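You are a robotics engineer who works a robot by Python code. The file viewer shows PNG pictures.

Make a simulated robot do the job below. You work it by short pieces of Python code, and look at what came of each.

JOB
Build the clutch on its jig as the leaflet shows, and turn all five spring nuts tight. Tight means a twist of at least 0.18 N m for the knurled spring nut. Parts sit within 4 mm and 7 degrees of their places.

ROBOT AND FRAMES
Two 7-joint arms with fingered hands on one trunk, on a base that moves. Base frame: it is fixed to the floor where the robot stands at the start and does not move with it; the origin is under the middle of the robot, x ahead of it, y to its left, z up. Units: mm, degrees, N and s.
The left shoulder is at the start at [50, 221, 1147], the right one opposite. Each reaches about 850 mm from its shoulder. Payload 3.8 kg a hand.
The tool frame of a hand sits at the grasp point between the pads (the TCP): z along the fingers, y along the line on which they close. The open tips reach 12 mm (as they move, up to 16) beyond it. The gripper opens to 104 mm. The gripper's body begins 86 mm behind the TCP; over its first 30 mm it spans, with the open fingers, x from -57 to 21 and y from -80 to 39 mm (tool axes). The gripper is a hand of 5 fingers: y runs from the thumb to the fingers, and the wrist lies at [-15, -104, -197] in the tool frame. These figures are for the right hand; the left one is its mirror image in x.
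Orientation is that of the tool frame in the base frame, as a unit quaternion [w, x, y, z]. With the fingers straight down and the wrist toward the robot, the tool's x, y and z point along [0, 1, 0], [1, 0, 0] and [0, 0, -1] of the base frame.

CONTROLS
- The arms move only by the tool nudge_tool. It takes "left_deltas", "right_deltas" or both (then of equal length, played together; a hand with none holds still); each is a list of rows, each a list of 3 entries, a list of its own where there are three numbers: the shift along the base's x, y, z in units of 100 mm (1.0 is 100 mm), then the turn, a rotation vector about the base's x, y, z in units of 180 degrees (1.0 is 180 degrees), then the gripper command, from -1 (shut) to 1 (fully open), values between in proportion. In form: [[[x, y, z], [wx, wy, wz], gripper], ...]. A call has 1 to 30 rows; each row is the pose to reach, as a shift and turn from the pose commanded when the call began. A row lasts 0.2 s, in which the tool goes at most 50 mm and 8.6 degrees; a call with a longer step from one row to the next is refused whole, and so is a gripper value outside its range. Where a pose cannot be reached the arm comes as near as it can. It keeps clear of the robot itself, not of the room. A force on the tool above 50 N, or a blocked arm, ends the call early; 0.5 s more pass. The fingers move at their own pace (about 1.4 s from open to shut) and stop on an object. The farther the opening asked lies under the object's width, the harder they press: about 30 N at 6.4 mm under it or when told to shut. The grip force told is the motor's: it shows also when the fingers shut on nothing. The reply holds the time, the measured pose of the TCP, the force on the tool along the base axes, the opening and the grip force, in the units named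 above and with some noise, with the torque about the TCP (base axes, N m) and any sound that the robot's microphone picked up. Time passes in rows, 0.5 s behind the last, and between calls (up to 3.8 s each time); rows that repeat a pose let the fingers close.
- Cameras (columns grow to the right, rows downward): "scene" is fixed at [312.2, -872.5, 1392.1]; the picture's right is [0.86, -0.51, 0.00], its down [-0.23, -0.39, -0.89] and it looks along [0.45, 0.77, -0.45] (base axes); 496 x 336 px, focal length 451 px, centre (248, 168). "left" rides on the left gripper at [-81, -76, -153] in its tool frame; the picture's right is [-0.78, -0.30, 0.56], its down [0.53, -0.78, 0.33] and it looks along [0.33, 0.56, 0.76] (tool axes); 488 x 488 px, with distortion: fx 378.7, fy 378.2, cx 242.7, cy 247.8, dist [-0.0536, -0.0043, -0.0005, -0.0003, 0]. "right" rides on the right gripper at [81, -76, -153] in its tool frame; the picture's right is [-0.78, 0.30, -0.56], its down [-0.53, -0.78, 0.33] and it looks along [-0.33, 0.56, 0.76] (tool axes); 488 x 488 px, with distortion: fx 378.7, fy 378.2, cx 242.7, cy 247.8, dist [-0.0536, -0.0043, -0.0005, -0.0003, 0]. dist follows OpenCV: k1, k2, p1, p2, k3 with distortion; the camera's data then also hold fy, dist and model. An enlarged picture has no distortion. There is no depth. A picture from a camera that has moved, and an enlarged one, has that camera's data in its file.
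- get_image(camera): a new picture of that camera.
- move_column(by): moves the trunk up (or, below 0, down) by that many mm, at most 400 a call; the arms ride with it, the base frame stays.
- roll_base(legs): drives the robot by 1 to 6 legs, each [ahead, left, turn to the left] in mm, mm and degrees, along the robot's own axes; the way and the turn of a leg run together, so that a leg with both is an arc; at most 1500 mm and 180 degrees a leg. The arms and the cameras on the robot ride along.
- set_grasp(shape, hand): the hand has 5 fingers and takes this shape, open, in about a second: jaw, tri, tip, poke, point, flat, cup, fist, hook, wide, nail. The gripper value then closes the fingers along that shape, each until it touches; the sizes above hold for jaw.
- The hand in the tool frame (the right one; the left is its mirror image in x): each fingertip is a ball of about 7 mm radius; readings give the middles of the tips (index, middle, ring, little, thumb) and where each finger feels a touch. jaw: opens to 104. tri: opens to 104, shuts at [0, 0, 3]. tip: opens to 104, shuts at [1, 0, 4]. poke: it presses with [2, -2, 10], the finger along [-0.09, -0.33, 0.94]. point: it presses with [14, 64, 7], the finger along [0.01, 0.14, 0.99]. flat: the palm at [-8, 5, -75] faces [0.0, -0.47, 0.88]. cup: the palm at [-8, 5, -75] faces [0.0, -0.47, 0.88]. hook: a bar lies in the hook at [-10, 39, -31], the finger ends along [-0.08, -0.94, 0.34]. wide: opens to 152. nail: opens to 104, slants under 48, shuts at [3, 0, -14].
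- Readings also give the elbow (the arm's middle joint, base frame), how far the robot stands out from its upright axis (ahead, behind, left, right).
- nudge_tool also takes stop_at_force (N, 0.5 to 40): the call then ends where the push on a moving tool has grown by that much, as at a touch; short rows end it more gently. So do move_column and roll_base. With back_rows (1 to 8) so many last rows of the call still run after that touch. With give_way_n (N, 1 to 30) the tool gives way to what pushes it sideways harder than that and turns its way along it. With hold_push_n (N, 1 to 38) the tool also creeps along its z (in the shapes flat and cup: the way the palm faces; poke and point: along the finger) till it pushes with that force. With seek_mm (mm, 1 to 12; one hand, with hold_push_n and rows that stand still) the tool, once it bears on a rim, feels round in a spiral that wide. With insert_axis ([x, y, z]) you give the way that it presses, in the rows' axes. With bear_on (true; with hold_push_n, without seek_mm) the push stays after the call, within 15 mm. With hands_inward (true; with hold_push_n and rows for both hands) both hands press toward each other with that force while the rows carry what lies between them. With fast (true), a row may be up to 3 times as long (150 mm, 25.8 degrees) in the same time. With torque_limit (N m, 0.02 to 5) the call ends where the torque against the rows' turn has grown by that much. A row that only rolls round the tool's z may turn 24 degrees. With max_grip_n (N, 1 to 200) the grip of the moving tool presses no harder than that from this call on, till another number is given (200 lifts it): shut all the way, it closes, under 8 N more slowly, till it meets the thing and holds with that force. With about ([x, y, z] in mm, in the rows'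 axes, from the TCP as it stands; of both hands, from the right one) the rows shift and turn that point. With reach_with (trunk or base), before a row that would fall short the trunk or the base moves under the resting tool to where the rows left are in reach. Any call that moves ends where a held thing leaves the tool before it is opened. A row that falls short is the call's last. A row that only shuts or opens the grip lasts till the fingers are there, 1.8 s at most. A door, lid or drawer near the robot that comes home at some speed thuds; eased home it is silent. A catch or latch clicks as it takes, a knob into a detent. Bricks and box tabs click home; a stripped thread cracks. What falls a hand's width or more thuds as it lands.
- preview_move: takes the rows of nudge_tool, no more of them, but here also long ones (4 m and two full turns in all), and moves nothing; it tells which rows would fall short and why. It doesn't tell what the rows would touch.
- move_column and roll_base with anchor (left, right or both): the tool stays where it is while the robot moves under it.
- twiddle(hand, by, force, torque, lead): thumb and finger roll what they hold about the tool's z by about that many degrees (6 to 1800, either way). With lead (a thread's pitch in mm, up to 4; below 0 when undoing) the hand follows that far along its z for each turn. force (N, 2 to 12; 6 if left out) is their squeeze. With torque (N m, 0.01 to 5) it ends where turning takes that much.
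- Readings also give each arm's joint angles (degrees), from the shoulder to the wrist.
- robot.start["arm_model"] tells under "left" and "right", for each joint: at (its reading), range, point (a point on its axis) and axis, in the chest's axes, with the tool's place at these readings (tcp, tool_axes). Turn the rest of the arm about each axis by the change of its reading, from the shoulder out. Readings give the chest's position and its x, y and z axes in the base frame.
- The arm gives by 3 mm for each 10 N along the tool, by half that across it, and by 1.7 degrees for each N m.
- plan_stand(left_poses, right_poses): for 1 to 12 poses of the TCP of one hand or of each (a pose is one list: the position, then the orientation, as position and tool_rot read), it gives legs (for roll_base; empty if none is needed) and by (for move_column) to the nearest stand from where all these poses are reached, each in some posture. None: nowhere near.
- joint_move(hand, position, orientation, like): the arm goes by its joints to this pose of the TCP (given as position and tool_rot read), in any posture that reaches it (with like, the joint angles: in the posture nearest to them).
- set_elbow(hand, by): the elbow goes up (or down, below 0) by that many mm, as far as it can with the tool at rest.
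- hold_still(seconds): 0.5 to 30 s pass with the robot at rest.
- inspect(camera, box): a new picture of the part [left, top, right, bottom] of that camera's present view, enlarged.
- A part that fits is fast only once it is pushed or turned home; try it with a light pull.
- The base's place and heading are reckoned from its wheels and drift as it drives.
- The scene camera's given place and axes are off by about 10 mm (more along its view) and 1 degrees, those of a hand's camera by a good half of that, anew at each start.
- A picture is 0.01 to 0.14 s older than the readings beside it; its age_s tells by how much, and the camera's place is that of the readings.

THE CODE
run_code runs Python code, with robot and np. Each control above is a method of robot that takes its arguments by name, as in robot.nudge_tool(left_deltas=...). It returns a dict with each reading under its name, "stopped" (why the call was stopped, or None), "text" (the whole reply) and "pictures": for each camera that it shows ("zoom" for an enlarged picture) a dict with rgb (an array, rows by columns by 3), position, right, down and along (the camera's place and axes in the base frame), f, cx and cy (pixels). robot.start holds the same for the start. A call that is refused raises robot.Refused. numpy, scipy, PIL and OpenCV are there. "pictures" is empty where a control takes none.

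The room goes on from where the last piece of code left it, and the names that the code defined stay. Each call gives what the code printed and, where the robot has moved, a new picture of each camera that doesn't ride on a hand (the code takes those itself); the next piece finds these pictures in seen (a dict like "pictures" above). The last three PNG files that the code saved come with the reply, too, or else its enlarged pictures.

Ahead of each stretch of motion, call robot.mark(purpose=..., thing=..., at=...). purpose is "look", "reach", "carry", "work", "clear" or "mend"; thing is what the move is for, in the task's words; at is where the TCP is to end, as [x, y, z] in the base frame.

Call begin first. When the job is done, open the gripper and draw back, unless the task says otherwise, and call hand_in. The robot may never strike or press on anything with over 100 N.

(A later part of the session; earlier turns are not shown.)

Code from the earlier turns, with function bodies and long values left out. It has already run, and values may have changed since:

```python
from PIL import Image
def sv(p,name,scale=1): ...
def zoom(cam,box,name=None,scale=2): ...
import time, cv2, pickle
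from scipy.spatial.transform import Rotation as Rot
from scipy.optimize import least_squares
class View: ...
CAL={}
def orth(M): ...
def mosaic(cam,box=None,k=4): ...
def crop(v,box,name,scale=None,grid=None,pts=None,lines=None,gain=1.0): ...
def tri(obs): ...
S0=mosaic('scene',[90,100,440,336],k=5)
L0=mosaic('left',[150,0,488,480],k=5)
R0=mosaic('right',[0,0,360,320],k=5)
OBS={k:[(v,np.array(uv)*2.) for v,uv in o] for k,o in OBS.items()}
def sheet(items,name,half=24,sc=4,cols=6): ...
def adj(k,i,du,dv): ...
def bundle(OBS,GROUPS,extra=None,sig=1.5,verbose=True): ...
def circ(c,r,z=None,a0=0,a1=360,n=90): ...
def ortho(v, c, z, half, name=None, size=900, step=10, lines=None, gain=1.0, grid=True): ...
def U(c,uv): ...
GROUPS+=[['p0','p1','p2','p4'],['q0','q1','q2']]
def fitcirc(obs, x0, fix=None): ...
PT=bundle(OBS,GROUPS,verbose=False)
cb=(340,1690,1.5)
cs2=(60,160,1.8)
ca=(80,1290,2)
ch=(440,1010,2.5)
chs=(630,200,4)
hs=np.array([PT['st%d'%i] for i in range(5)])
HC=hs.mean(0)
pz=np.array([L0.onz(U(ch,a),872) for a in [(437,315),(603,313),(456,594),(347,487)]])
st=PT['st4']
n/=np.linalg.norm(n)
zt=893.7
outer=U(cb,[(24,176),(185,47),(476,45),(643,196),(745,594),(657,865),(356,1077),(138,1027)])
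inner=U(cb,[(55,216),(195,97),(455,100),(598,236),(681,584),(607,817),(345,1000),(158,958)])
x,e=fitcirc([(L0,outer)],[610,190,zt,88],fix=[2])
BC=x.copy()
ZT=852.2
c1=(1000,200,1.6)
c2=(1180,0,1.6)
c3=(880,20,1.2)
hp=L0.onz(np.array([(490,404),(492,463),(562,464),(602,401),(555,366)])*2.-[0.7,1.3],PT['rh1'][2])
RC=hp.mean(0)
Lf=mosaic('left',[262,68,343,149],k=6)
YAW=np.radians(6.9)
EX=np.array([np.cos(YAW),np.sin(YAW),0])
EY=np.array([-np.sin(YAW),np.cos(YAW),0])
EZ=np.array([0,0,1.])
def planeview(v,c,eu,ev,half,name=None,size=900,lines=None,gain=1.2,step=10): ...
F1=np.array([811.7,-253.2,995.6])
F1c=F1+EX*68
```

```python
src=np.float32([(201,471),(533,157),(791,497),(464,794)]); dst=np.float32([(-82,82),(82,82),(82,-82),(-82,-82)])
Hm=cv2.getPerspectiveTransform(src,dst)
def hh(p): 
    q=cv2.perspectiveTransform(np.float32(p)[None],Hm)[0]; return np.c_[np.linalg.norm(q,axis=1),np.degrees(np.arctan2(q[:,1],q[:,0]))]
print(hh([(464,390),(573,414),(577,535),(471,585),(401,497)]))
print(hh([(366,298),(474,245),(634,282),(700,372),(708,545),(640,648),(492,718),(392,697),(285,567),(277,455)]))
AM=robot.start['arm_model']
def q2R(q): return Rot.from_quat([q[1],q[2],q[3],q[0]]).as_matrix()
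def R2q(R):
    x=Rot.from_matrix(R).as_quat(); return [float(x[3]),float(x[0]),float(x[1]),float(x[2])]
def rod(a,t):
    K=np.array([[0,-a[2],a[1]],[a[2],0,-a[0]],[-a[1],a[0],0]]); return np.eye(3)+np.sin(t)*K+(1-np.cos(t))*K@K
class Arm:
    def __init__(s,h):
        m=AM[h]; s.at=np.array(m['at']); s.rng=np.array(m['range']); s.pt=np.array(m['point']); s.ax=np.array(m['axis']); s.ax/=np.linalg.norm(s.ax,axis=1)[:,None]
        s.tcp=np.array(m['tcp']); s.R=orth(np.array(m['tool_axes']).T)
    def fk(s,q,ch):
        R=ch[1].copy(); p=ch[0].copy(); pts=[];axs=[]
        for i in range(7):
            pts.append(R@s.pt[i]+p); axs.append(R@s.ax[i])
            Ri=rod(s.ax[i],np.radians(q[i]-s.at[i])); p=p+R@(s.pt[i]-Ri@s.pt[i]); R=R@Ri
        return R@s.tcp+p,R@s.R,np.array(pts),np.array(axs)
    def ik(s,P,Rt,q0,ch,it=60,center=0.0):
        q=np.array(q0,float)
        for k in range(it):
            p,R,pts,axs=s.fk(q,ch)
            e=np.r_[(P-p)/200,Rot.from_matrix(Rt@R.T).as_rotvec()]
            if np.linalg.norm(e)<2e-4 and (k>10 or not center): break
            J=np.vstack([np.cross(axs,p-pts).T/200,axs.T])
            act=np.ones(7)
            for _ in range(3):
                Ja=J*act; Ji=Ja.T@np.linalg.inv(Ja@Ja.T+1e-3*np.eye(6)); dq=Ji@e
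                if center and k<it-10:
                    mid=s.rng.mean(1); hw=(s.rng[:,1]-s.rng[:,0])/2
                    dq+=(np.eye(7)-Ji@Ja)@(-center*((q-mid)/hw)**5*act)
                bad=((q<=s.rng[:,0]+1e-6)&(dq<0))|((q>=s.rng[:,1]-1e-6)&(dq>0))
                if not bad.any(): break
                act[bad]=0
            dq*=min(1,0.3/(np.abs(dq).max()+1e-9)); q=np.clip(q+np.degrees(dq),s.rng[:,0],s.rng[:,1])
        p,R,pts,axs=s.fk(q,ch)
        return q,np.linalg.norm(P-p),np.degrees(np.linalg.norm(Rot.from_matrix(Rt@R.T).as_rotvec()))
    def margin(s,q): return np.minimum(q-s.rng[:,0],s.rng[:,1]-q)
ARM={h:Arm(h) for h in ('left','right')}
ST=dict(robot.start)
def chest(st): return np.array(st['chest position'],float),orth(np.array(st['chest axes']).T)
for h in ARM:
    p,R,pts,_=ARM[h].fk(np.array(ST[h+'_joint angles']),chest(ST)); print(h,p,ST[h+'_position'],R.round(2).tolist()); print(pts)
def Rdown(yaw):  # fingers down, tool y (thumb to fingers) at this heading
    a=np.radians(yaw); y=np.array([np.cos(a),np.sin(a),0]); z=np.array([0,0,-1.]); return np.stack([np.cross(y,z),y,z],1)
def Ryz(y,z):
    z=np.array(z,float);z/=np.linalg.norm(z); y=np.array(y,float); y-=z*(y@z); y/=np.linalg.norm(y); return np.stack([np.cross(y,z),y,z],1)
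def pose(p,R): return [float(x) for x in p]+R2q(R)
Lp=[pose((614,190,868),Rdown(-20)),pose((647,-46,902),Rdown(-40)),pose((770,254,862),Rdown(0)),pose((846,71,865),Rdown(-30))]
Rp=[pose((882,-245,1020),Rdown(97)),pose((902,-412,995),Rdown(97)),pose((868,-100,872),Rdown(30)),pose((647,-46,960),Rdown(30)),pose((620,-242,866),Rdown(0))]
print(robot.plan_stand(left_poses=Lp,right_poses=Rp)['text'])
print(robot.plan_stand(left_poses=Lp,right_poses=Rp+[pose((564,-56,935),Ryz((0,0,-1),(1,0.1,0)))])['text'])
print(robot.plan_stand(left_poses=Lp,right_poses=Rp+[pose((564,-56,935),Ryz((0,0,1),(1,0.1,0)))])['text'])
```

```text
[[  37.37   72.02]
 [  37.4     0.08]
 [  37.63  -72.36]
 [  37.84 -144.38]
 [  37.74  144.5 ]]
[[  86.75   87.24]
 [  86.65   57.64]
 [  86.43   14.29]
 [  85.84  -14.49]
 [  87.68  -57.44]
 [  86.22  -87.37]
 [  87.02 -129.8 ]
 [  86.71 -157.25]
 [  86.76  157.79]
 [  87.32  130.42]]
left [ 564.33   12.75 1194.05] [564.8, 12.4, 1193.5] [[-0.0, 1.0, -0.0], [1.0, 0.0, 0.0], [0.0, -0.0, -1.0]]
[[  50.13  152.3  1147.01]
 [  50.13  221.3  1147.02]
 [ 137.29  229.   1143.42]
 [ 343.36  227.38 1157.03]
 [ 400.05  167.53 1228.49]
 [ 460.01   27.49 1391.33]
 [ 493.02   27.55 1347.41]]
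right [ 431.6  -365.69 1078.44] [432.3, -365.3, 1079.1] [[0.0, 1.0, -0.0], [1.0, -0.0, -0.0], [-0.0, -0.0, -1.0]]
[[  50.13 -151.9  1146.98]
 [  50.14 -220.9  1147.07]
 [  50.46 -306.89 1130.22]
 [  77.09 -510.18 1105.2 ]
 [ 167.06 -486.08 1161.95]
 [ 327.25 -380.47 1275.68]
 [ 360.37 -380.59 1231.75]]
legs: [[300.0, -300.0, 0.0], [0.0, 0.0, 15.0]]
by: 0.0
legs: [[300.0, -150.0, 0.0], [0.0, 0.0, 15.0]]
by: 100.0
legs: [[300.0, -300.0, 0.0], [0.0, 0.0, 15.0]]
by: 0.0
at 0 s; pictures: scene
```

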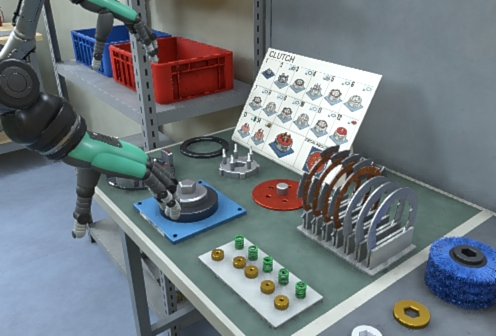

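```python
zoom('scene',[60,170,300,336],'a.png')
zoom('scene',[0,0,260,200],'b.png')
def Rz(a): return rod(np.array([0,0,1.]),np.radians(a))
def chest_at(bx,by,th=0,dz=0):
    c,R=chest(robot.start); return Rz(th)@c+np.array([bx,by,dz]),Rz(th)@R
def hd(a,el=0): 
    a,el=np.radians([a,el]); return np.array([np.cos(a)*np.cos(el),np.sin(a)*np.cos(el),np.sin(el)])
def interp(P0,R0,P1,R1,n):
    rv=Rot.from_matrix(R1@R0.T).as_rotvec()
    return [(P0+(P1-P0)*t,Rot.from_rotvec(rv*t).as_matrix()@R0) for t in np.linspace(0,1,n+1)[1:]]
def simpath(h,q,ch,way,verbose=True):
    A=ARM[h]; p,R,_,_=A.fk(q,ch); out=[]
    for nm,P1,R1 in way:
        P1=np.array(P1,float); n=int(max(np.linalg.norm(P1-p)/30,np.degrees(np.linalg.norm(Rot.from_matrix(R1@R.T).as_rotvec()))/7,1))+1
        worst=0;mm=999;mj=0
        for P,Rr in interp(p,R,P1,R1,n):
            q2,e,ea=A.ik(P,Rr,q,ch,it=25,center=0.03); mj=max(mj,np.abs(q2-q).max()); q=q2; worst=max(worst,e,ea*3); mm=min(mm,A.margin(q).min())
        p,R=P1,R1; out.append((nm,worst,mm,q.copy()))
        if verbose: print('  %-8s err %.1f marg %.0f step %.0f'%(nm,worst,mm,mj),q.round(0),A.fk(q,ch)[2][3].round(0))
    return out
Rg1=Ryz(-EY,hd(6.9,-18)); Rg2=Ryz(EY,hd(6.9,-18)); Rpl=Ryz((0,0,-1),hd(61,-8))
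for b in [(150,-60,0),(170,-100,7)]:
    ch=chest_at(*b); print(b)
    simpath('left',np.array(ST['left_joint angles']),ch,[('bask',(614,190,868),Rdown(-30)),('jig',(647,-46,902),Rdown(-50)),('ring',(775,254,862),Rdown(0)),('rpl',(585,-35,915),Rdown(-11)),('hub',(846,71,865),Rdown(-20)),('jig',(647,-46,918),Rdown(-30))])
    for Rg in (Rg1,Rg2):
        simpath('right',np.array(ST['right_joint angles']),ch,[('F1',(802,-254,966),Rg),('up',(802,-254,1070),Rg),('place',(608,-116,935),Rpl),('S3',(838,-419,952),Rg),('up',(838,-419,1070),Rg),('place',(608,-116,935),Rpl),('red',(868,-100,872),Rdown(20))])
```

```text
(150, -60, 0)
  bask     err 0.0 marg 2 step 7 [ 48.  79. -51. 122.  69. -49.  14.] [ 263.  444. 1100.]
  jig      err 0.0 marg 22 step 5 [ 65.  36. -61. 108.  60. -69.  13.] [ 419.  314. 1024.]
  ring     err 0.0 marg 35 step 4 [ 61.  54. -54.  87.  52. -61.  29.] [ 362.  385. 1048.]
  rpl      err 0.0 marg 17 step 6 [ 67.  36. -68. 127.  37. -93.  66.] [ 422.  312. 1028.]
  hub      err 0.0 marg 21 step 10 [ 76.  27. -66.  63.  58. -57.  14.] [ 458.  268. 1057.]
  jig      err 0.0 marg 31 step 9 [ 74.  37. -69. 113.  50. -74.  42.] [ 432.  314. 1053.]
  F1       err 0.0 marg 12 step 16 [ 33.  17. -32. 103. -39. -78. 139.] [ 344. -350.  901.]
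  up       err 0.0 marg 31 step 5 [ 41.   9. -24. 108. -37. -84. 123.] [ 379. -316.  917.]
  place    err 0.0 marg 6 step 7 [  12.   -7.   -0.  130.   33. -107.  136.] [ 251. -244.  860.]
  S3       err 0.0 marg 10 step 7 [ 28.  19.  -6.  95. -29. -54. 126.] [ 323. -371.  896.]
  up       err 0.0 marg 40 step 4 [ 39.  17.  -3. 101. -21. -66. 111.] [ 370. -366.  923.]
  place    err 0.0 marg 5 step 6 [  12.   -6.   -0.  130.   34. -106.  137.] [ 251. -249.  860.]
  red      err 0.0 marg 10 step 7 [ 78.   8. -58.  45.  48. -58.  12.] [ 480. -295. 1059.]
  F1       err 0.0 marg 0 step 86 [-56. 126.  37.  97.  66.  21. -47.] [ 379. -506. 1208.]
  up       err 0.0 marg 16 step 6 [-34. 130.  26. 100.  59.  20. -27.] [ 354. -495. 1277.]
  place    err 0.0 marg 8 step 5 [-35. 139.  21. 130.   5.  -2. -82.] [ 376. -464. 1295.]
  S3       err 0.0 marg 7 step 7 [-59. 131.  22.  67.  52.  50. -23.] [ 393. -496. 1200.]
  up       err 0.0 marg 13 step 6 [-39. 131.  16.  72.  43.  48.  -8.] [ 363. -498. 1259.]
  place    err 0.0 marg 8 step 7 [-35. 139.  21. 130.  -5.  -2. -73.] [ 376. -463. 1296.]
  red      err 82.6 marg 0 step 11 [ -66.  147.   55.   85. -110.   23. -127.] [ 453. -420. 1201.]
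(170, -100, 7)
  bask     err 0.0 marg 2 step 7 [ 48.  74. -50. 118.  73. -52.   3.] [ 240.  408. 1081.]
  jig      err 0.0 marg 25 step 4 [ 65.  35. -61. 109.  62. -69.   7.] [ 395.  296. 1020.]
  ring     err 0.0 marg 35 step 5 [ 64.  48. -54.  82.  54. -60.  22.] [ 352.  349. 1042.]
  rpl      err 0.0 marg 15 step 7 [ 66.  36. -68. 129.  38. -91.  62.] [ 392.  303. 1025.]
  hub      err 0.0 marg 19 step 11 [ 77.  22. -66.  60.  61. -56.   7.] [ 447.  242. 1056.]
  jig      err 0.0 marg 30 step 10 [ 73.  36. -69. 114.  52. -73.  37.] [ 407.  301. 1049.]
  F1       err 0.0 marg 8 step 11 [ 26.  17. -28. 111. -44. -83. 139.] [ 368. -371.  886.]
  up       err 0.0 marg 27 step 5 [ 34.   8. -21. 116. -44. -88. 120.] [ 403. -325.  899.]
  place    err 0.0 marg 5 step 8 [   4.  -11.   -0.  139.   27. -106.  137.] [ 251. -257.  859.]
  S3       err 0.0 marg 6 step 7 [ 18.  18.   0. 107. -32. -59. 126.] [ 333. -395.  879.]
  up       err 0.0 marg 30 step 4 [ 31.  17.   3. 114. -24. -72. 110.] [ 390. -384.  901.]
  place    err 0.0 marg 3 step 6 [   4.  -10.   -1.  139.   27. -106.  138.] [ 252. -260.  858.]
  red      err 0.0 marg 9 step 6 [ 72.  19. -57.  64.  42. -64.  24.] [ 516. -350. 1036.]
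  F1       err 0.0 marg 12 step 29 [  46.   71.  -48.  110.   96.  -12. -103.] [ 365. -570. 1067.]
  up       err 0.0 marg 31 step 6 [ 57.  73. -44. 113.  90. -24. -88.] [ 372. -573. 1094.]
  place    err 0.0 marg 5 step 9 [  51.   71.  -59.  139.   61.  -47. -167.] [ 372. -567. 1069.]
  S3       err 20.6 marg 0 step 42 [  23.   40.   12.   85.   97.  -60. -137.] [ 354. -496.  944.]
  up       err 0.0 marg 39 step 4 [  34.   47.   10.   90.   94.  -65. -121.] [ 383. -517.  985.]
  place    err 0.4 marg 0 step 20 [  37.   67.  -44.  139.   60.  -52. -171.] [ 361. -561. 1038.]
  red      err 57.2 marg 0 step 85 [ 103.   21. -113.   64. -100.   41. -140.] [ 536. -358. 1159.]
at 0 s; pictures: a.png, b.png
```

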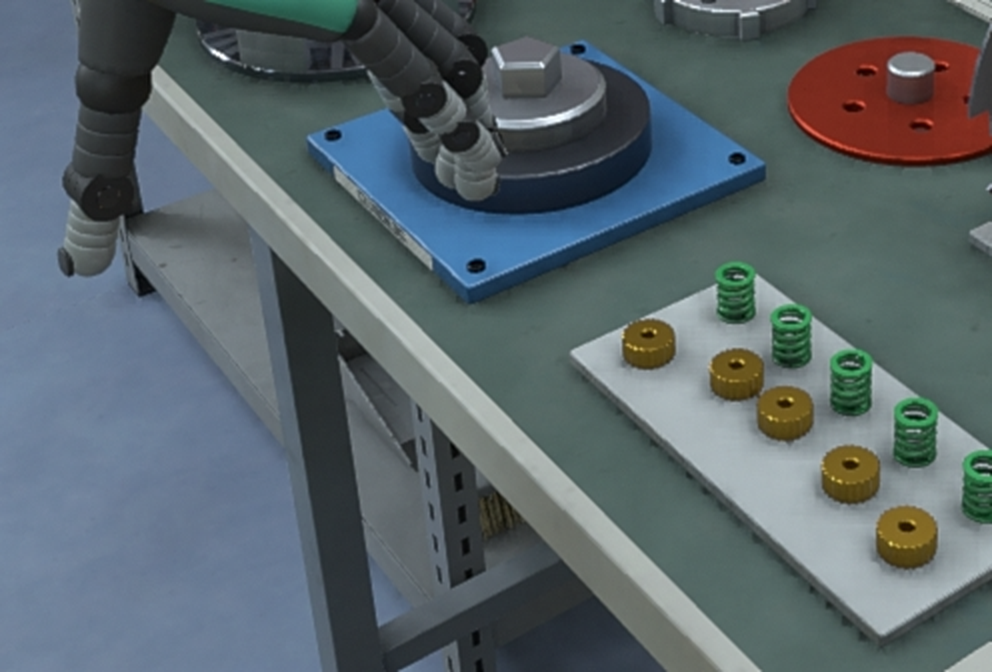

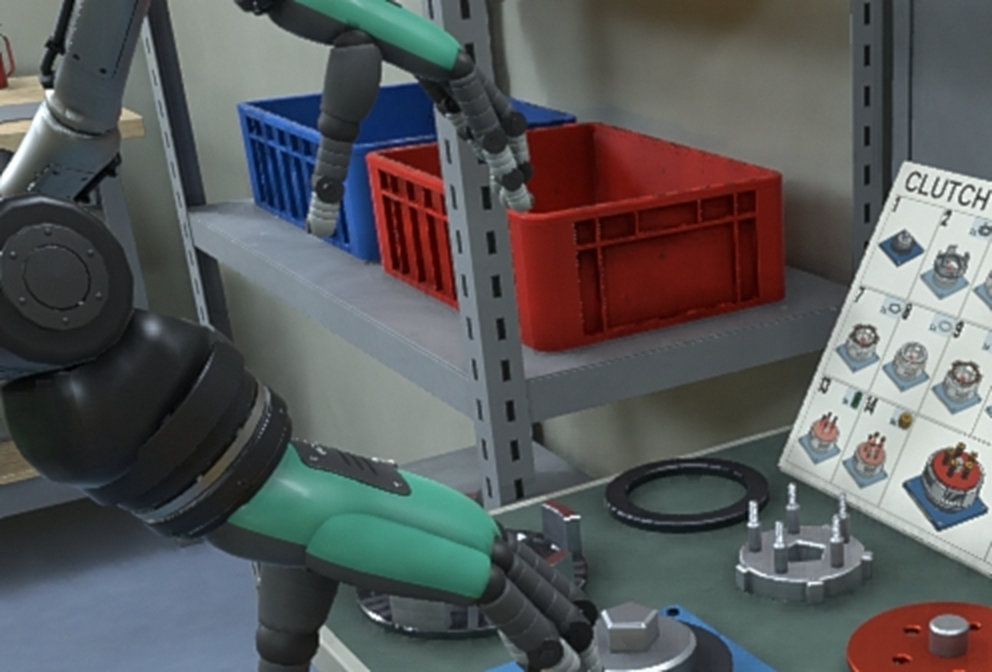

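```python
def best(h,P,R,ch,seeds):
    A=ARM[h]; b=None
    for s in seeds:
        q,e,ea=A.ik(np.array(P,float),R,s,ch,it=50,center=0.1)
        m=A.margin(q).min() if e<0.5 and ea<0.3 else -e
        if b is None or m>b[0]: b=(m,q)
    return b
JC=np.array([647.1,-46.5,0])
def plpose(g,tilt=8,z=935): return JC+hd(g)*78+[0,0,z],Ryz((0,0,-1),hd(g-180,-tilt))
for b in [(100,-60,0,0),(130,-60,0,0),(130,0,0,0),(130,-120,0,0),(160,-60,0,0),(130,-60,0,80),(160,-60,0,80),(130,-60,0,-80),(130,-60,-10,0),(130,-60,10,0)]:
    ch=chest_at(*b); o=[]
    sl=[[76,27,-66,63,58,-57,14]]; sr=[[12,-7,0,130,33,-107,136]]
    o.append(best('left',(846,71,865),Rdown(-20),ch,sl)[0]); o.append(best('left',(647,-46,902),Rdown(-50),ch,sl)[0]);o.append(best('left',(868,-100,872),Rdown(-35),ch,sl)[0])
    o.append(best('right',(868,-100,872),Rdown(20),ch,[[78,8,-58,45,48,-58,12]])[0])
    o.append(best('right',(802,-254,966),Rg1,ch,[[33,17,-32,103,-39,-78,139]])[0])
    m1=best('right',*plpose(241),ch,sr); m2=best('right',*plpose(169),ch,sr+[[33,17,-32,103,-39,-78,139]])
    print(b,np.round(o),round(m1[0]),m1[1].round(),ARM['right'].fk(m1[1],ch)[2][3].round(),round(m2[0]),m2[1].round())
```

```text
(100, -60, 0, 0) [ 32.  48. -70. -28.  32.] 14 [  21.    1.   -3.  119.   39. -101.  140.] [ 245. -282.  869.] -38 [-10. -23. -33. 132. -32. -73. 172.]
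(130, -60, 0, 0) [ 45.  40. -32.  24.  34.] 13 [  16.    1.   -3.  125.   39. -102.  142.] [ 250. -284.  862.] -37 [-19. -23. -38. 136. -36. -70. 172.]
(130, 0, 0, 0) [ 37.  46. -60.  33.  38.] 11 [  16.    6.    6.  125.   48. -104.  138.] [ 249. -256.  864.] -28 [-17. -23. -33. 140. -35. -75. 172.]
(130, -120, 0, 0) [ 51.  37.  -9. -13.  28.] 16 [ 17.  -4. -12. 124.  31. -99. 145.] [ 253. -313.  864.] -47 [-20. -23. -41. 132. -35. -65. 172.]
(160, -60, 0, 0) [52. 33. 19. 33. 35.] 12 [  11.    1.   -3.  132.   39. -103.  143.] [ 255. -285.  857.] -36 [-30. -23. -43. 141. -40. -65. 172.]
(130, -60, 0, 80) [ 40.  44. -58. -14.  25.] 23 [  8.   0.  -3. 119.  37. -91. 132.] [ 207. -282.  935.] -34 [-26. -23. -30. 129. -27. -54. 172.]
(160, -60, 0, 80) [ 48.  37. -15.  29.  26.] 19 [  2.   1.  -3. 125.  37. -91. 132.] [ 207. -282.  934.] -33 [-35. -23. -33. 133. -29. -50. 172.]
(130, -60, 0, -80) [ 46.  40. -23.  26.  33.] 4 [  29.    4.   -4.  128.   45. -111.  154.] [ 311. -299.  805.] -43 [ -2. -23. -44. 139. -44. -91. 172.]
(130, -60, -10, 0) [ 58.  31.  34. -37.  26.] 15 [  23.   -2.  -13.  117.   39. -100.  141.] [ 243. -287.  872.] -38 [-20. -23. -44. 130. -35. -66. 172.]
(130, -60, 10, 0) [ 20.  45. -94.  46.  36.] 11 [   9.    3.    8.  133.   41. -103.  142.] [ 255. -283.  856.] -37 [-18. -23. -32. 142. -37. -76. 172.]
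at 0 s; pictures: none, as the robot has not moved
```

```python
def upd(r,show=True):
    for k,v in r.items():
        if k not in('pictures','text'): ST[k]=v
    if show: print(r['text'])
    return r
robot.mark(purpose='reach',thing='clutch basket',at=[614,190,868])
r=upd(robot.roll_base(legs=[[155,-50,0]]))
r=upd(robot.set_grasp(shape='wide',hand='left'))
```

```text
clock: 2.3
left_position: [725.6, -37.9, 1192.8]
left_tool_rot: [0.0, 0.706, 0.708, -0.001]
left_force: [0.7, 1.0, 1.4]
left_moment: [-0.01, 0.02, 0.01]
left_width: 103.7
left_grasp_force: 0.0
left_shape: jaw
left_fingertips: [[-6.5, 58.1, 2.0], [11.6, 59.7, 4.0], [27.6, 60.2, -0.6], [42.9, 57.0, -18.9], [0.0, -58.5, 2.3]]
left_joint angles: [95.7, 5.0, -41.1, 79.5, 37.3, -115.0, 43.8]
left_elbow: [502.2, 175.9, 1157.8]
right_position: [593.5, -415.2, 1077.5]
right_tool_rot: [-0.001, 0.707, 0.708, -0.001]
right_force: [1.2, 0.2, -0.3]
right_moment: [0.0, 0.0, -0.05]
right_width: 103.8
right_grasp_force: 0.1
right_shape: jaw
right_fingertips: [[6.2, 57.4, 2.6], [-11.2, 58.5, 4.6], [-28.6, 58.4, -0.2], [-43.0, 56.5, -19.5], [0.2, -59.4, 2.7]]
right_joint angles: [9.5, 79.0, 28.2, 124.0, 78.2, -88.6, 28.3]
right_elbow: [237.1, -557.8, 1104.9]
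trunk travel left (down, up): [-225.0, 231.0]
robot x, y, heading: [158.6, -51.9, 0.4]
stands out: [642.0, 352.0, 340.0, 582.0]
chest position: [171.3, -51.8, 1153.4]
chest axes: [[0.9899, 0.0029, -0.1418], [-0.0029, 1.0, 0.0003], [0.1418, 0.0001, 0.9899]]
clock: 3.2
left_position: [725.9, -36.4, 1194.3]
left_tool_rot: [0.001, 0.706, 0.708, 0.0]
left_force: [-0.4, 0.0, -0.1]
left_moment: [0.03, -0.01, 0.0]
left_width: 148.5
left_grasp_force: 0.0
left_shape: wide
left_fingertips: [[-5.9, 81.8, -13.9], [10.9, 80.1, -11.4], [27.6, 81.0, -14.6], [45.5, 74.8, -35.2], [-0.4, -82.7, -14.0]]
left_joint angles: [95.7, 5.0, -41.1, 79.5, 37.3, -115.0, 43.8]
left_elbow: [501.3, 177.0, 1155.8]
right_position: [591.3, -414.6, 1077.9]
right_tool_rot: [0.0, 0.707, 0.708, -0.001]
right_force: [-0.5, 0.3, 0.4]
right_moment: [-0.01, 0.0, 0.01]
right_width: 103.8
right_grasp_force: 0.0
right_shape: jaw
right_fingertips: [[6.2, 57.4, 2.6], [-11.2, 58.5, 4.6], [-28.6, 58.4, -0.2], [-43.0, 56.5, -19.5], [0.2, -59.4, 2.7]]
right_joint angles: [9.5, 79.0, 28.2, 124.0, 78.2, -88.6, 28.3]
right_elbow: [237.1, -557.8, 1104.9]
trunk travel left (down, up): [-225.0, 231.0]
robot x, y, heading: [158.3, -51.8, 0.4]
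stands out: [659.0, 352.0, 340.0, 581.0]
chest position: [169.6, -50.5, 1151.2]
chest axes: [[0.99, 0.0029, -0.141], [-0.0029, 1.0, 0.0001], [0.141, 0.0003, 0.99]]
at 3 s; pictures: scene
```

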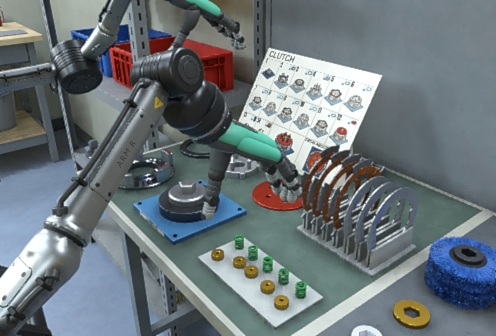

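```python
for i in range(3):
    p=robot.get_image(camera='left')['pictures']['left']; print(p['position'],np.round(p['along'],4).tolist(),p['age_s'])
L1=mosaic('left',k=4); R1=mosaic('right',k=4)
crop(L1,[0,0,L1.img.shape[1],L1.img.shape[0]],'a.png',0.5); crop(R1,[0,0,R1.img.shape[1],R1.img.shape[0]],'b.png',0.5)
S1=mosaic('scene',[100,60,330,250],k=5); crop(S1,[0,0,S1.img.shape[1],S1.img.shape[0]],'c.png',1)
print(L1.pos0,R1.pos0)
```

```text
[ 649.2 -118.  1347.3] [0.5544, 0.3359, -0.7614] 0.084
[ 649.2 -118.  1347.3] [0.5544, 0.3359, -0.7614] 0.084
[ 649.2 -118.  1347.3] [0.5544, 0.3359, -0.7614] 0.084
[ 649.2 -118.  1347.3] [ 516.1 -334.3 1232.3]
at 3 s; pictures: a.png, b.png, c.png
```

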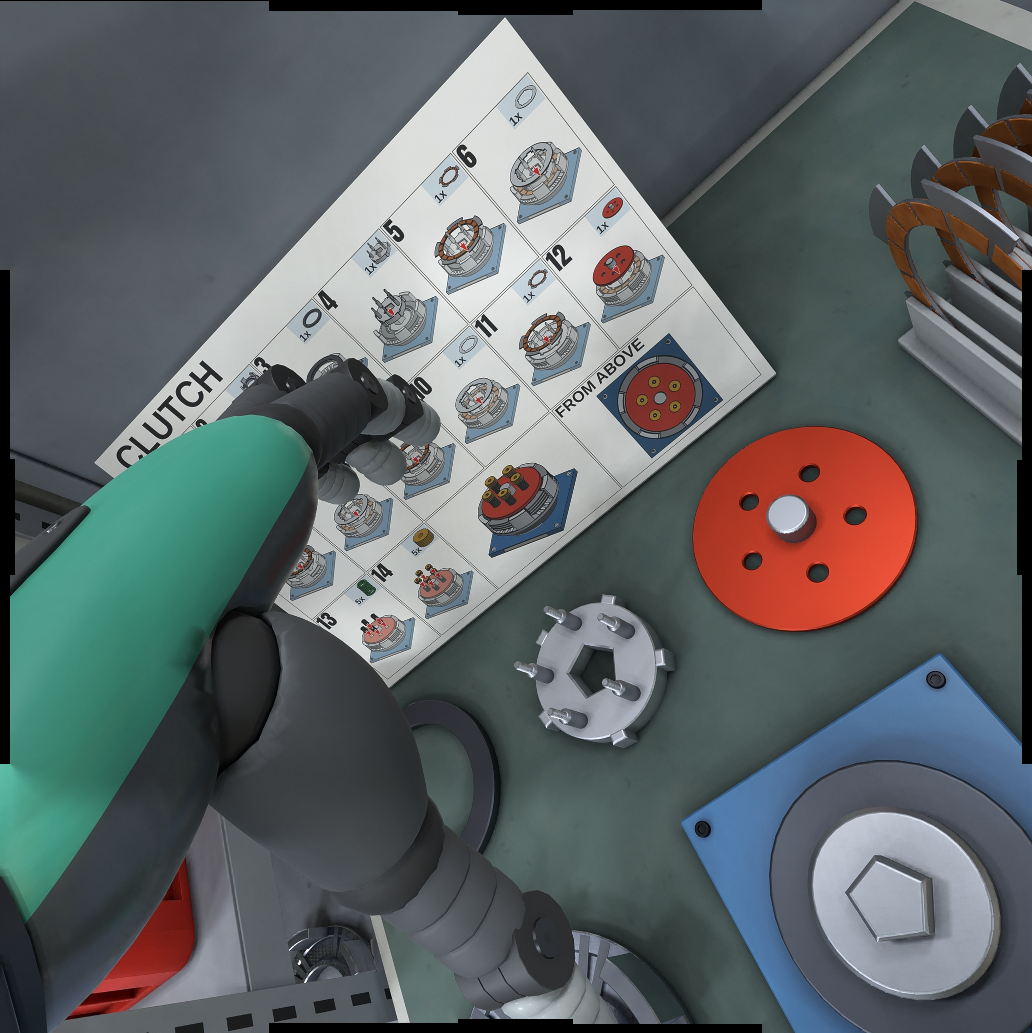

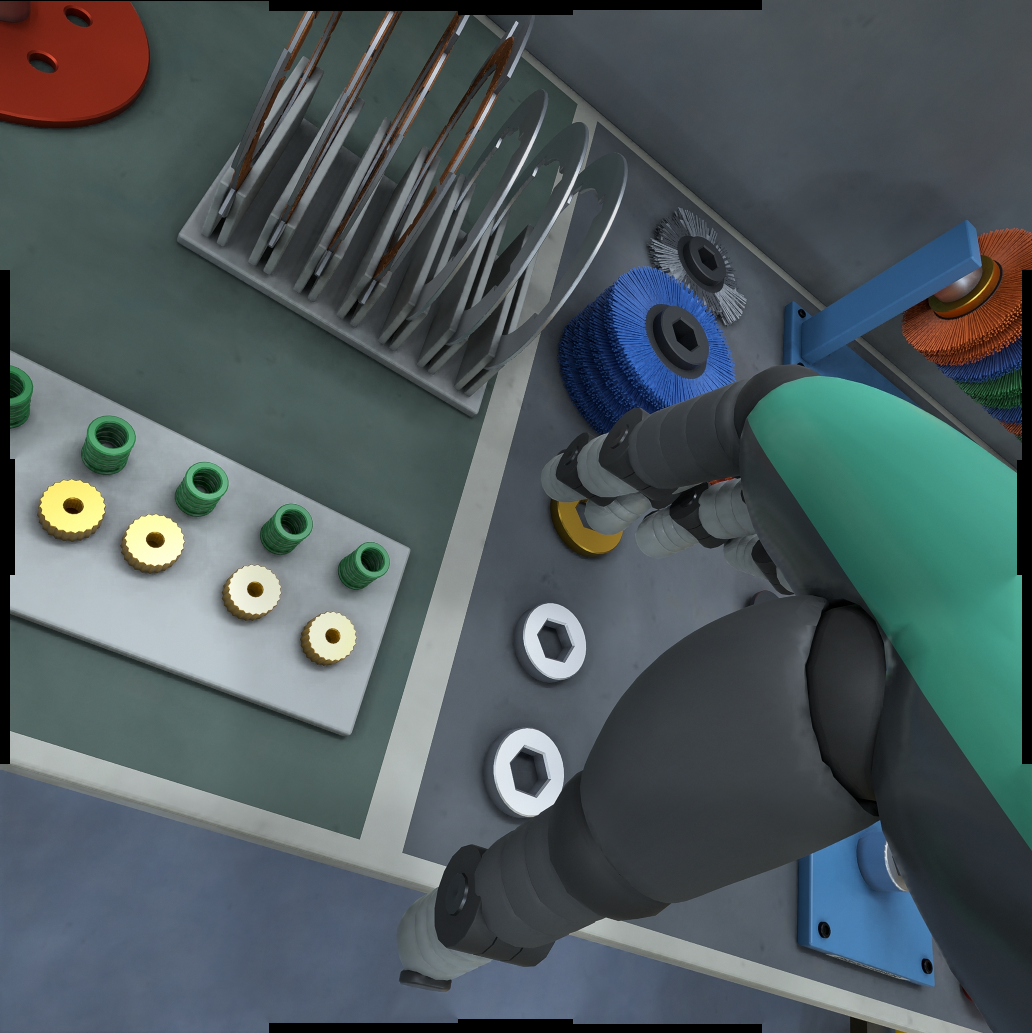

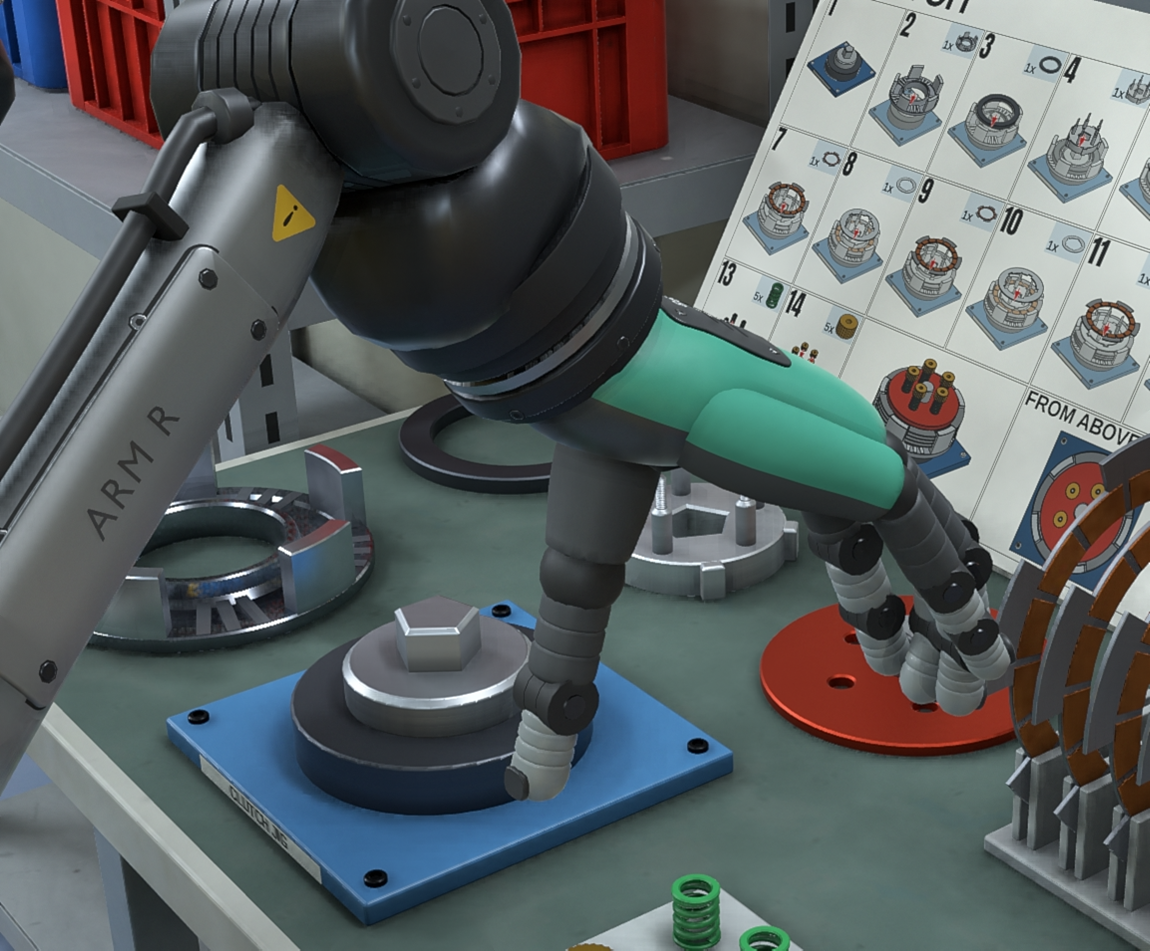

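```python
BASE0=np.zeros(3)  # stand-0 frame -> present frame
def _pose(s):
    c=CAL.get(s.cam,np.zeros(6)); pos,R=s.pos0,s.R0
    d=getattr(s,'d',None)
    if d is not None: pos=pos+d[:3]; R=Rot.from_rotvec(np.radians(d[3:])).as_matrix()@R
    pos,R=pos+R@c[:3],R@Rot.from_rotvec(np.radians(c[3:6])).as_matrix()
    if getattr(s,'stand0',False):
        M=Rz(BASE0[2]); o=np.array([160.,-50,0]); pos=M@(pos-o)+o+[BASE0[0],BASE0[1],0]; R=M@R
    return pos,R
View.pose=_pose
for v in (S0,L0,R0,S1,Lf): v.stand0=True
def opatch(v,P,half,res=0.15):
    g=np.arange(-half,half+1e-6,res); X=P[0]-g[:,None]+0*g[None,:]; Y=P[1]-g[None,:]+0*g[:,None]
    uv=v.proj(np.stack([X,Y,np.full_like(X,P[2])],-1)).astype(np.float32)
    return cv2.remap(v.img,uv[...,0],uv[...,1],cv2.INTER_LINEAR)
def match(vref,uvref,v,P,half=7,search=12,res=0.15):
    Pr=vref.onz(uvref,P[2]); a=opatch(vref,Pr,half,res); b=opatch(v,P,half+search,res)
    m=cv2.matchTemplate(b.astype(np.float32),a.astype(np.float32),cv2.TM_CCOEFF_NORMED); _,s,_,l=cv2.minMaxLoc(m)
    Q=P+np.array([search-l[1]*res,search-l[0]*res,0]); return v.proj(Q),s,Q-P
def inview(v,P,m=40):
    pos,R=v.pose()
    if (P-pos)@R[:,2]<10: return False
    u=v.proj(P); return m<u[0]<v.img.shape[1]-m and m<u[1]<v.img.shape[0]-m
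def addview(v,names=None,thr=0.75,search=12):
    items=[]
    for k in (names or list(OBS)):
        if not inview(v,PT[k]): continue
        refs=[(w,uv) for w,uv in OBS[k] if w is not v and w.cam!='scene']
        dv=v.ray(v.proj(PT[k]))[1]
        w,uv=max(refs,key=lambda o:o[0].ray(o[1])[1]@dv)
        hf={'j':7,'rh':9,'n':14,'s':11,'st':3.5,'knob':14}.get(k.rstrip('0123456789ABCD'),6)
        u,s,d=match(w,uv,v,PT[k],hf,search)
        ok=s>thr
        print(k,'%.2f'%s,d[:2],'' if ok else 'skip')
        if ok: OBS[k]=[o for o in OBS[k] if o[0] is not v]+[(v,u)]; items.append((k,v,u))
    return items
it=addview(L1)+addview(R1); sheet(it,'a.png',half=40,sc=2,cols=7)
```

```text
jA 0.97 [ 5.25 -0.3 ] 
jB 0.96 [ 4.95 -0.45] 
knob 0.94 [ 4.95 -0.45] 
rh1 0.96 [ 5.55 -0.3 ] 
rh2 0.95 [ 5.55 -0.45] 
rh3 0.95 [ 5.55 -0.45] 
st0 0.62 [ 4.65 -0.15] skip
st1 0.91 [ 5.25 -0.15] 
st2 0.91 [ 5.25 -0.15] 
st3 0.64 [2.4 8.1] skip
st4 0.90 [ 5.25 -0.15] 
p0 0.70 [ 8.4 -3.6] skip
p1 0.77 [ 4.5 -2.4] 
p2 0.77 [ 4.8  -0.75] 
p4 0.63 [ 5.55 -0.15] skip
q0 0.86 [ 4.65 -4.95] 
q1 0.82 [ 0.45 -0.45] 
rk1 0.92 [ 5.4 -1.2] 
rk2 0.88 [ 8.1 -3.3] 
t2 0.98 [ 6.45 -2.25] 
t3 0.82 [ 6.3 -2.1] 
rh3 0.90 [ 6.6 -0.9] 
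n1 0.82 [ 6.15 -1.8 ] 
n2 0.76 [ 6.3  -1.95] 
n3 0.68 [ 6.45 -2.1 ] skip
n4 0.64 [ 6.45 -2.1 ] skip
s1 0.64 [ 5.85 -1.65] skip
s2 0.64 [ 6.15 -1.95] skip
s3 0.68 [ 5.85 -1.95] skip
s4 0.65 [ 6.  -2.1] skip
at 3 s; pictures: a.png
```

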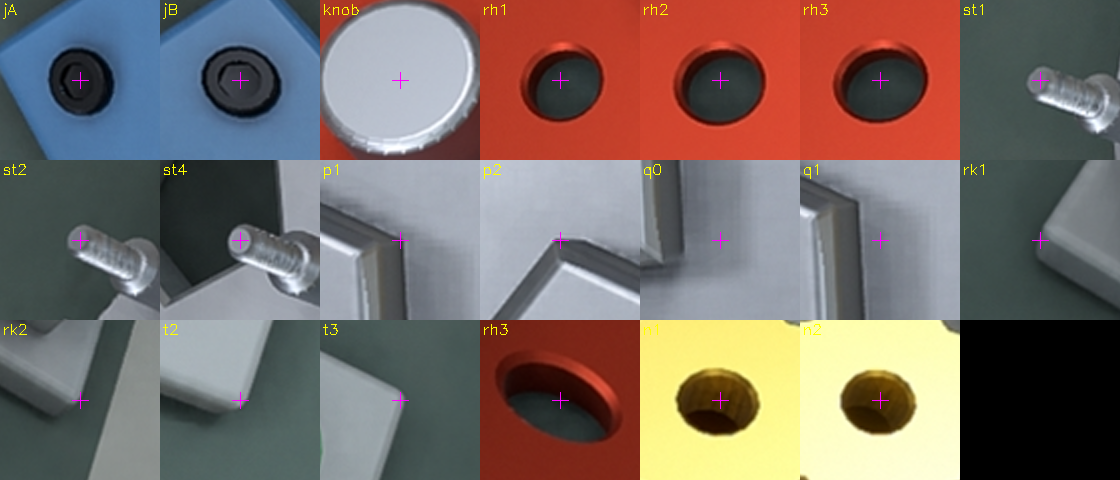

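```python
for k in ['p1','q0','q1','rk1','rk2']: OBS[k]=[o for o in OBS[k] if o[0] not in (L1,R1)]
addview(R1,['n3','n4','s1','s2','s3','s4'],thr=0.6)
PRI={'scene':[7,7,12,.7,.7,.7],'left':[4,4,6,.4,.4,.4],'right':[4,4,6,.4,.4,.4]}
TOOLOBS=[]  # (view, uv, point in tool frame, sigma px)
CAMT={'left':(np.array([-81.,-76,-153]),None),'right':(np.array([81.,-76,-153]),None)}
def bundle(verbose=True,sig=1.5,extra=None):
    global BASE0
    names=list(OBS); cams=['scene','left','right']
    views=list({id(v):v for o in OBS.values() for v,_ in o if v.cam!='scene'}.values())
    nv=len(views)
    P0=np.array([PT[k] if k in PT else tri(OBS[k])[0] for k in names])
    x0=np.r_[np.concatenate([CAL[c] for c in cams]),BASE0,np.concatenate([getattr(v,'d',np.zeros(6)) for v in views]),P0.ravel()]
    per={}
    for i,k in enumerate(names):
        for v,uv in OBS[k]: per.setdefault(id(v),[v,[],[]]); per[id(v)][1].append(i); per[id(v)][2].append(uv)
    gi=[[names.index(k) for k in g if k in names] for g in GROUPS]
    def f(x):
        for i,c in enumerate(cams): CAL[c]=x[6*i:6*i+6]
        BASE0[:]=x[18:21]
        for i,v in enumerate(views): v.d=x[21+6*i:27+6*i]
        P=x[21+6*nv:].reshape(-1,3)
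        r=[CAL[c]/PRI[c] for c in cams]+[BASE0/[10,10,1]]+[v.d/[.4,.4,.4,.08,.08,.08] for v in views]
        for v,ii,uv in per.values():
            dist=np.linalg.norm(P[ii]-v.pos0,axis=1)[:,None]
            r.append(((v.proj(P[ii])-np.array(uv))/np.hypot(1.0,0.25*v.f/dist)).ravel())
        for g in gi: z=P[g,2]; r.append((z-z.mean())/0.15)
        for v,uv,Pt,sg in TOOLOBS: r.append((tproj(v,Pt)-uv)/sg)
        if extra: r.append(extra(dict(zip(names,P))))
        return np.concatenate(r)
    s=least_squares(f,x0,loss='soft_l1',f_scale=2); f(s.x)
    PT.update(dict(zip(names,s.x[21+6*nv:].reshape(-1,3).copy())))
    cov=np.linalg.inv(s.jac.T@s.jac); sd=np.sqrt(np.diag(cov))
    for i,c in enumerate(cams): print(c,CAL[c],'+-',sd[6*i:6*i+6])
    print('base',BASE0,'cost',s.cost)
    if verbose:
        for k in names: print(k,PT[k],np.array([np.linalg.norm(v.proj(PT[k])-uv) for v,uv in OBS[k]]))
# nominal camera mount in the tool frame
for h,vs in (('left',L1),('right',R1)):
    Rt=q2R(ST[h+'_tool_rot']); print(h,(vs.pos0-ST[h+'_position'])@Rt,(Rt.T@vs.R0).round(4).tolist())
bundle()
```

```text
n3 0.68 [ 6.45 -2.1 ] 
n4 0.64 [ 6.45 -2.1 ] 
s1 0.64 [ 5.85 -1.65] 
s2 0.64 [ 6.15 -1.95] 
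s3 0.68 [ 5.85 -1.95] 
s4 0.65 [ 6.  -2.1] 
left [ -81.6   -76.71 -152.99] [[-0.7755, 0.5349, 0.3355], [-0.2966, -0.7777, 0.5543], [0.5574, 0.3304, 0.7617]]
right [  80.19  -75.3  -154.41] [[-0.7764, -0.5351, -0.333], [0.2956, -0.7758, 0.5574], [-0.5566, 0.3344, 0.7605]]
scene [ 4.12 -3.69 -6.49  0.54  0.08  0.84] +- [5.11 4.66 8.74 0.18 0.26 0.17]
left [  1.79  -0.11 -13.08   0.28  -0.18  -0.06] +- [3.7  3.12 4.87 0.23 0.28 0.22]
right [-4.65 -1.9   4.98 -0.21 -0.67  0.05] +- [3.66 3.25 4.39 0.24 0.24 0.22]
base [ 4.63 -2.2   0.1 ] cost 27.083771759880012
jA [724.09  44.34 866.15] [0.37 0.67 0.36]
jB [ 743.97 -119.57  866.15] [1.14 0.98 1.55 0.44]
jD [560.4   24.52 866.14] [0.51 0.36]
rk1 [ 816.31 -239.14  857.11] [0.8  2.14 3.49]
rk2 [ 839.72 -434.81  857.16] [2.02 2.29]
t1 [ 593.59 -220.82  857.51] [1.14 0.86]
t2 [ 620.97 -446.68  857.53] [1.39 0.87 0.41]
t3 [ 727.08 -433.86  857.58] [1.04 0.38 0.4 ]
knob [ 872.84 -100.71  878.68] [2.92 1.28 0.59]
rh1 [867.28 -63.49 858.43] [0.18 0.25 0.34]
rh2 [836.77 -96.37 858.44] [0.38 0.39 0.43]
rh3 [ 858.11 -135.05  858.42] [0.22 0.58 0.24 0.25]
n0 [ 624.67 -243.5   871.16] [0.67 0.32]
n1 [ 648.69 -285.45  871.16] [0.44 0.44 0.32]
n2 [ 653.55 -320.63  871.14] [0.33 0.24 0.43]
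n3 [ 656.42 -369.91  871.14] [0.24 0.47 0.57]
n4 [ 655.3  -413.56  871.12] [0.59 0.56 0.34]
s0 [ 676.26 -236.9   882.35] [0.5  0.41]
s1 [ 681.34 -280.16  882.34] [0.71 0.24 0.68]
s2 [ 686.89 -323.81  882.36] [0.42 0.34 0.16]
s3 [ 691.3  -367.78  882.34] [1.34 0.5  0.83]
s4 [ 696.65 -410.56  882.36] [1.86 0.67 0.72]
st0 [821.36  94.   913.9 ] [0.46 0.36]
st1 [863.83 106.65 913.89] [0.56 0.43 0.02]
st2 [888.88  70.26 913.88] [0.17 0.06 0.13]
st3 [862.17  34.86 913.88] [0.61 0.28]
st4 [820.3   49.6  913.89] [0.12 0.25 0.24]
p0 [634.53 -56.29 924.29] [1.3  0.95]
p1 [654.39 -67.54 924.25] [0.7  0.54]
p2 [671.24 -51.66 924.27] [0.2  0.4  0.39]
p4 [638.44 -33.55 924.25] [0.46 0.17]
q0 [634.04 -55.85 905.66] [0.1  0.08]
q1 [654.45 -67.32 905.66] [0.1  0.08]
at 3 s; pictures: none, as the robot has not moved
```

```python
def nomR(h):
    s=1 if h=='right' else -1
    al=np.array([-0.3338*s,0.556,0.7612]); rt=np.array([-0.7762,0.2957*s,-0.5568*s]); al/=np.linalg.norm(al); rt-=al*(rt@al); rt/=np.linalg.norm(rt)
    return np.array([81.*s,-76,-153.2]),np.stack([rt,np.cross(al,rt),al],1)
NOM={h:nomR(h) for h in ('left','right')}
def camtool(h):
    p,R=NOM[h]; c=CAL[h]; return p+R@c[:3],R@Rot.from_rotvec(np.radians(c[3:])).as_matrix()
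def tproj(v,Pt):
    p,R=camtool(v.cam); q=(np.asarray(Pt,float)-p)@R
    return np.stack([v.f*q[...,0]/q[...,2]+v.cx,v.f*q[...,1]/q[...,2]+v.cy],-1)
def ballring(v,Pt,r=7,n=40):
    p,R=camtool(v.cam); d=np.asarray(Pt)-p; d/=np.linalg.norm(d); a=np.cross(d,[0,0,1.]);a/=np.linalg.norm(a); b=np.cross(d,a); t=np.linspace(0,2*np.pi,n)
    return tproj(v,np.asarray(Pt)+r*(np.cos(t)[:,None]*a+np.sin(t)[:,None]*b))
def tipsheet(items,name,half=130,sc=2):
    ims=[]
    for v,Pt in items:
        uv=tproj(v,Pt); k=v.f/1515; M=np.array([[sc/k,0,(half-uv[0]/k)*sc],[0,sc/k,(half-uv[1]/k)*sc]],float)
        im=np.ascontiguousarray(cv2.warpAffine(v.img,M,(2*half*sc,2*half*sc),flags=cv2.INTER_CUBIC))
        q=(ballring(v,Pt)-uv)/k*sc+half*sc; cv2.polylines(im,[np.round(q*16).astype(np.int32)],True,(255,0,255),1,cv2.LINE_AA,4); ims.append(im)
    while len(ims)%2: ims.append(np.zeros_like(ims[0]))
    Image.fromarray(np.vstack([np.hstack(ims[i:i+2]) for i in range(0,len(ims),2)])).save(name)
L0.tips=np.array(robot.start['left_fingertips']); R1.tips=np.array(ST['right_fingertips']); L1.tips=np.array(ST['left_fingertips'])
tipsheet([(L0,L0.tips[0]),(L0,L0.tips[4]),(L0,L0.tips[1]),(L1,L1.tips[0]),(R1,R1.tips[0]),(R1,R1.tips[4])],'a.png')
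```

```text
at 3 s; pictures: a.png
```

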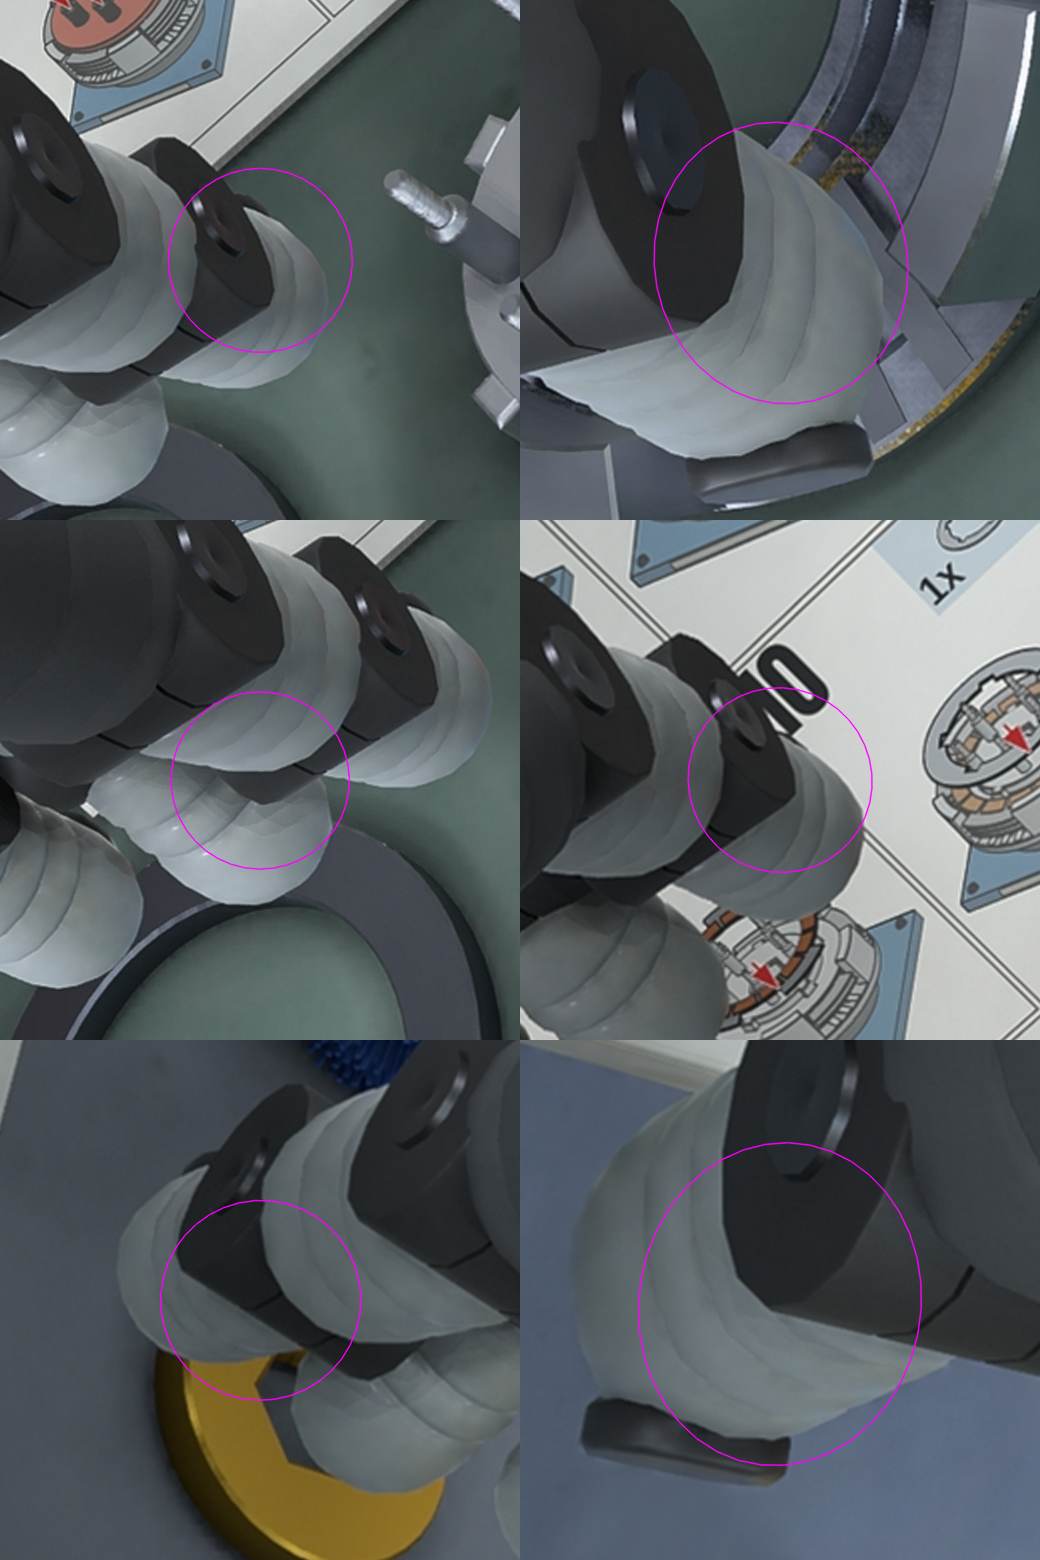

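```python
for v,Pt,d in [(L0,L0.tips[0],(-26,36)),(L0,L0.tips[4],(-21,38)),(L0,L0.tips[1],(-17,36)),(L1,L1.tips[0],(-7,48)),(R1,R1.tips[0],(-42,-38)),(R1,R1.tips[4],(-69,-23))]:
    k=v.f/1515; TOOLOBS.append((v,tproj(v,Pt)+np.array(d)/2*k,Pt,8*k))
for i,(a,b) in enumerate([((594,206),(195,97)),((633,197),(185,47)),((531,163),(55,216)),((560,151),(24,176)),((612,293),(476,45))]):
    OBS['bf%d'%i]=[(S0,U(cs2,a)),(L0,U(cb,b))]
bundle(verbose=False)
for k in ['jA','jB','jD','t1','rh1','st0','p0','bf0','bf4']: print(k,PT[k])
print([ (tproj(v,Pt)-uv).round(0) for v,uv,Pt,s in TOOLOBS])
zt=np.mean([PT['bf%d'%i][2] for i in range(5)])
x,e=fitcirc([(L0,outer)],[610,190,zt,88],fix=[2]);print('basket fing out',x,e); BC=x.copy()
P=L0.onz(outer,zt); print(np.degrees(np.arctan2(P[:,1]-BC[1],P[:,0]-BC[0])).reshape(4,2).mean(1)%72)
ZT=zt-41.5
crop(S1,[60,430,420,680],'a.png',3,gain=1.3,lines=[(circ(BC,50,ZT+18),(255,0,255)),(circ(BC,43.5,ZT+18),(255,0,255)),(circ(BC,50,ZT+9),(0,255,255)),(circ(BC,89,ZT+6),(255,255,0)),(circ(BC,89,ZT),(255,255,0))])
crop(S1,[60,430,420,680],'b.png',3,gain=1.3)
```

```text
scene [  6.87  -2.24 -12.54   0.52   0.13   0.87] +- [4.04 3.27 4.98 0.18 0.2  0.13]
left [  2.78  -2.6  -14.15   0.35  -0.09   0.01] +- [1.05 1.04 1.44 0.21 0.24 0.15]
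right [-1.61 -0.09  6.13 -0.25 -0.61  0.1 ] +- [0.93 1.19 1.56 0.2  0.2  0.16]
base [ 4.05 -1.67  0.09] cost 31.363897584785292
jA [725.74  41.93 864.85]
jB [ 745.41 -122.79  864.86]
jD [561.29  22.43 864.85]
t1 [ 594.24 -224.29  856.24]
rh1 [869.3  -66.73 857.22]
st0 [823.43  91.55 912.94]
p0 [635.62 -58.88 923.24]
bf0 [698.44 180.12 893.12]
bf4 [679.07 120.25 893.25]
[array([5., 1.]), array([-1.,  1.]), array([1., 0.]), array([-5., -5.]), array([-2.,  5.]), array([ 2., -2.])]
basket fing out [620.18 187.98 893.44  89.55] 0.38363029800760273
[8.46 8.74 9.   8.92]
at 3 s; pictures: a.png, b.png
```

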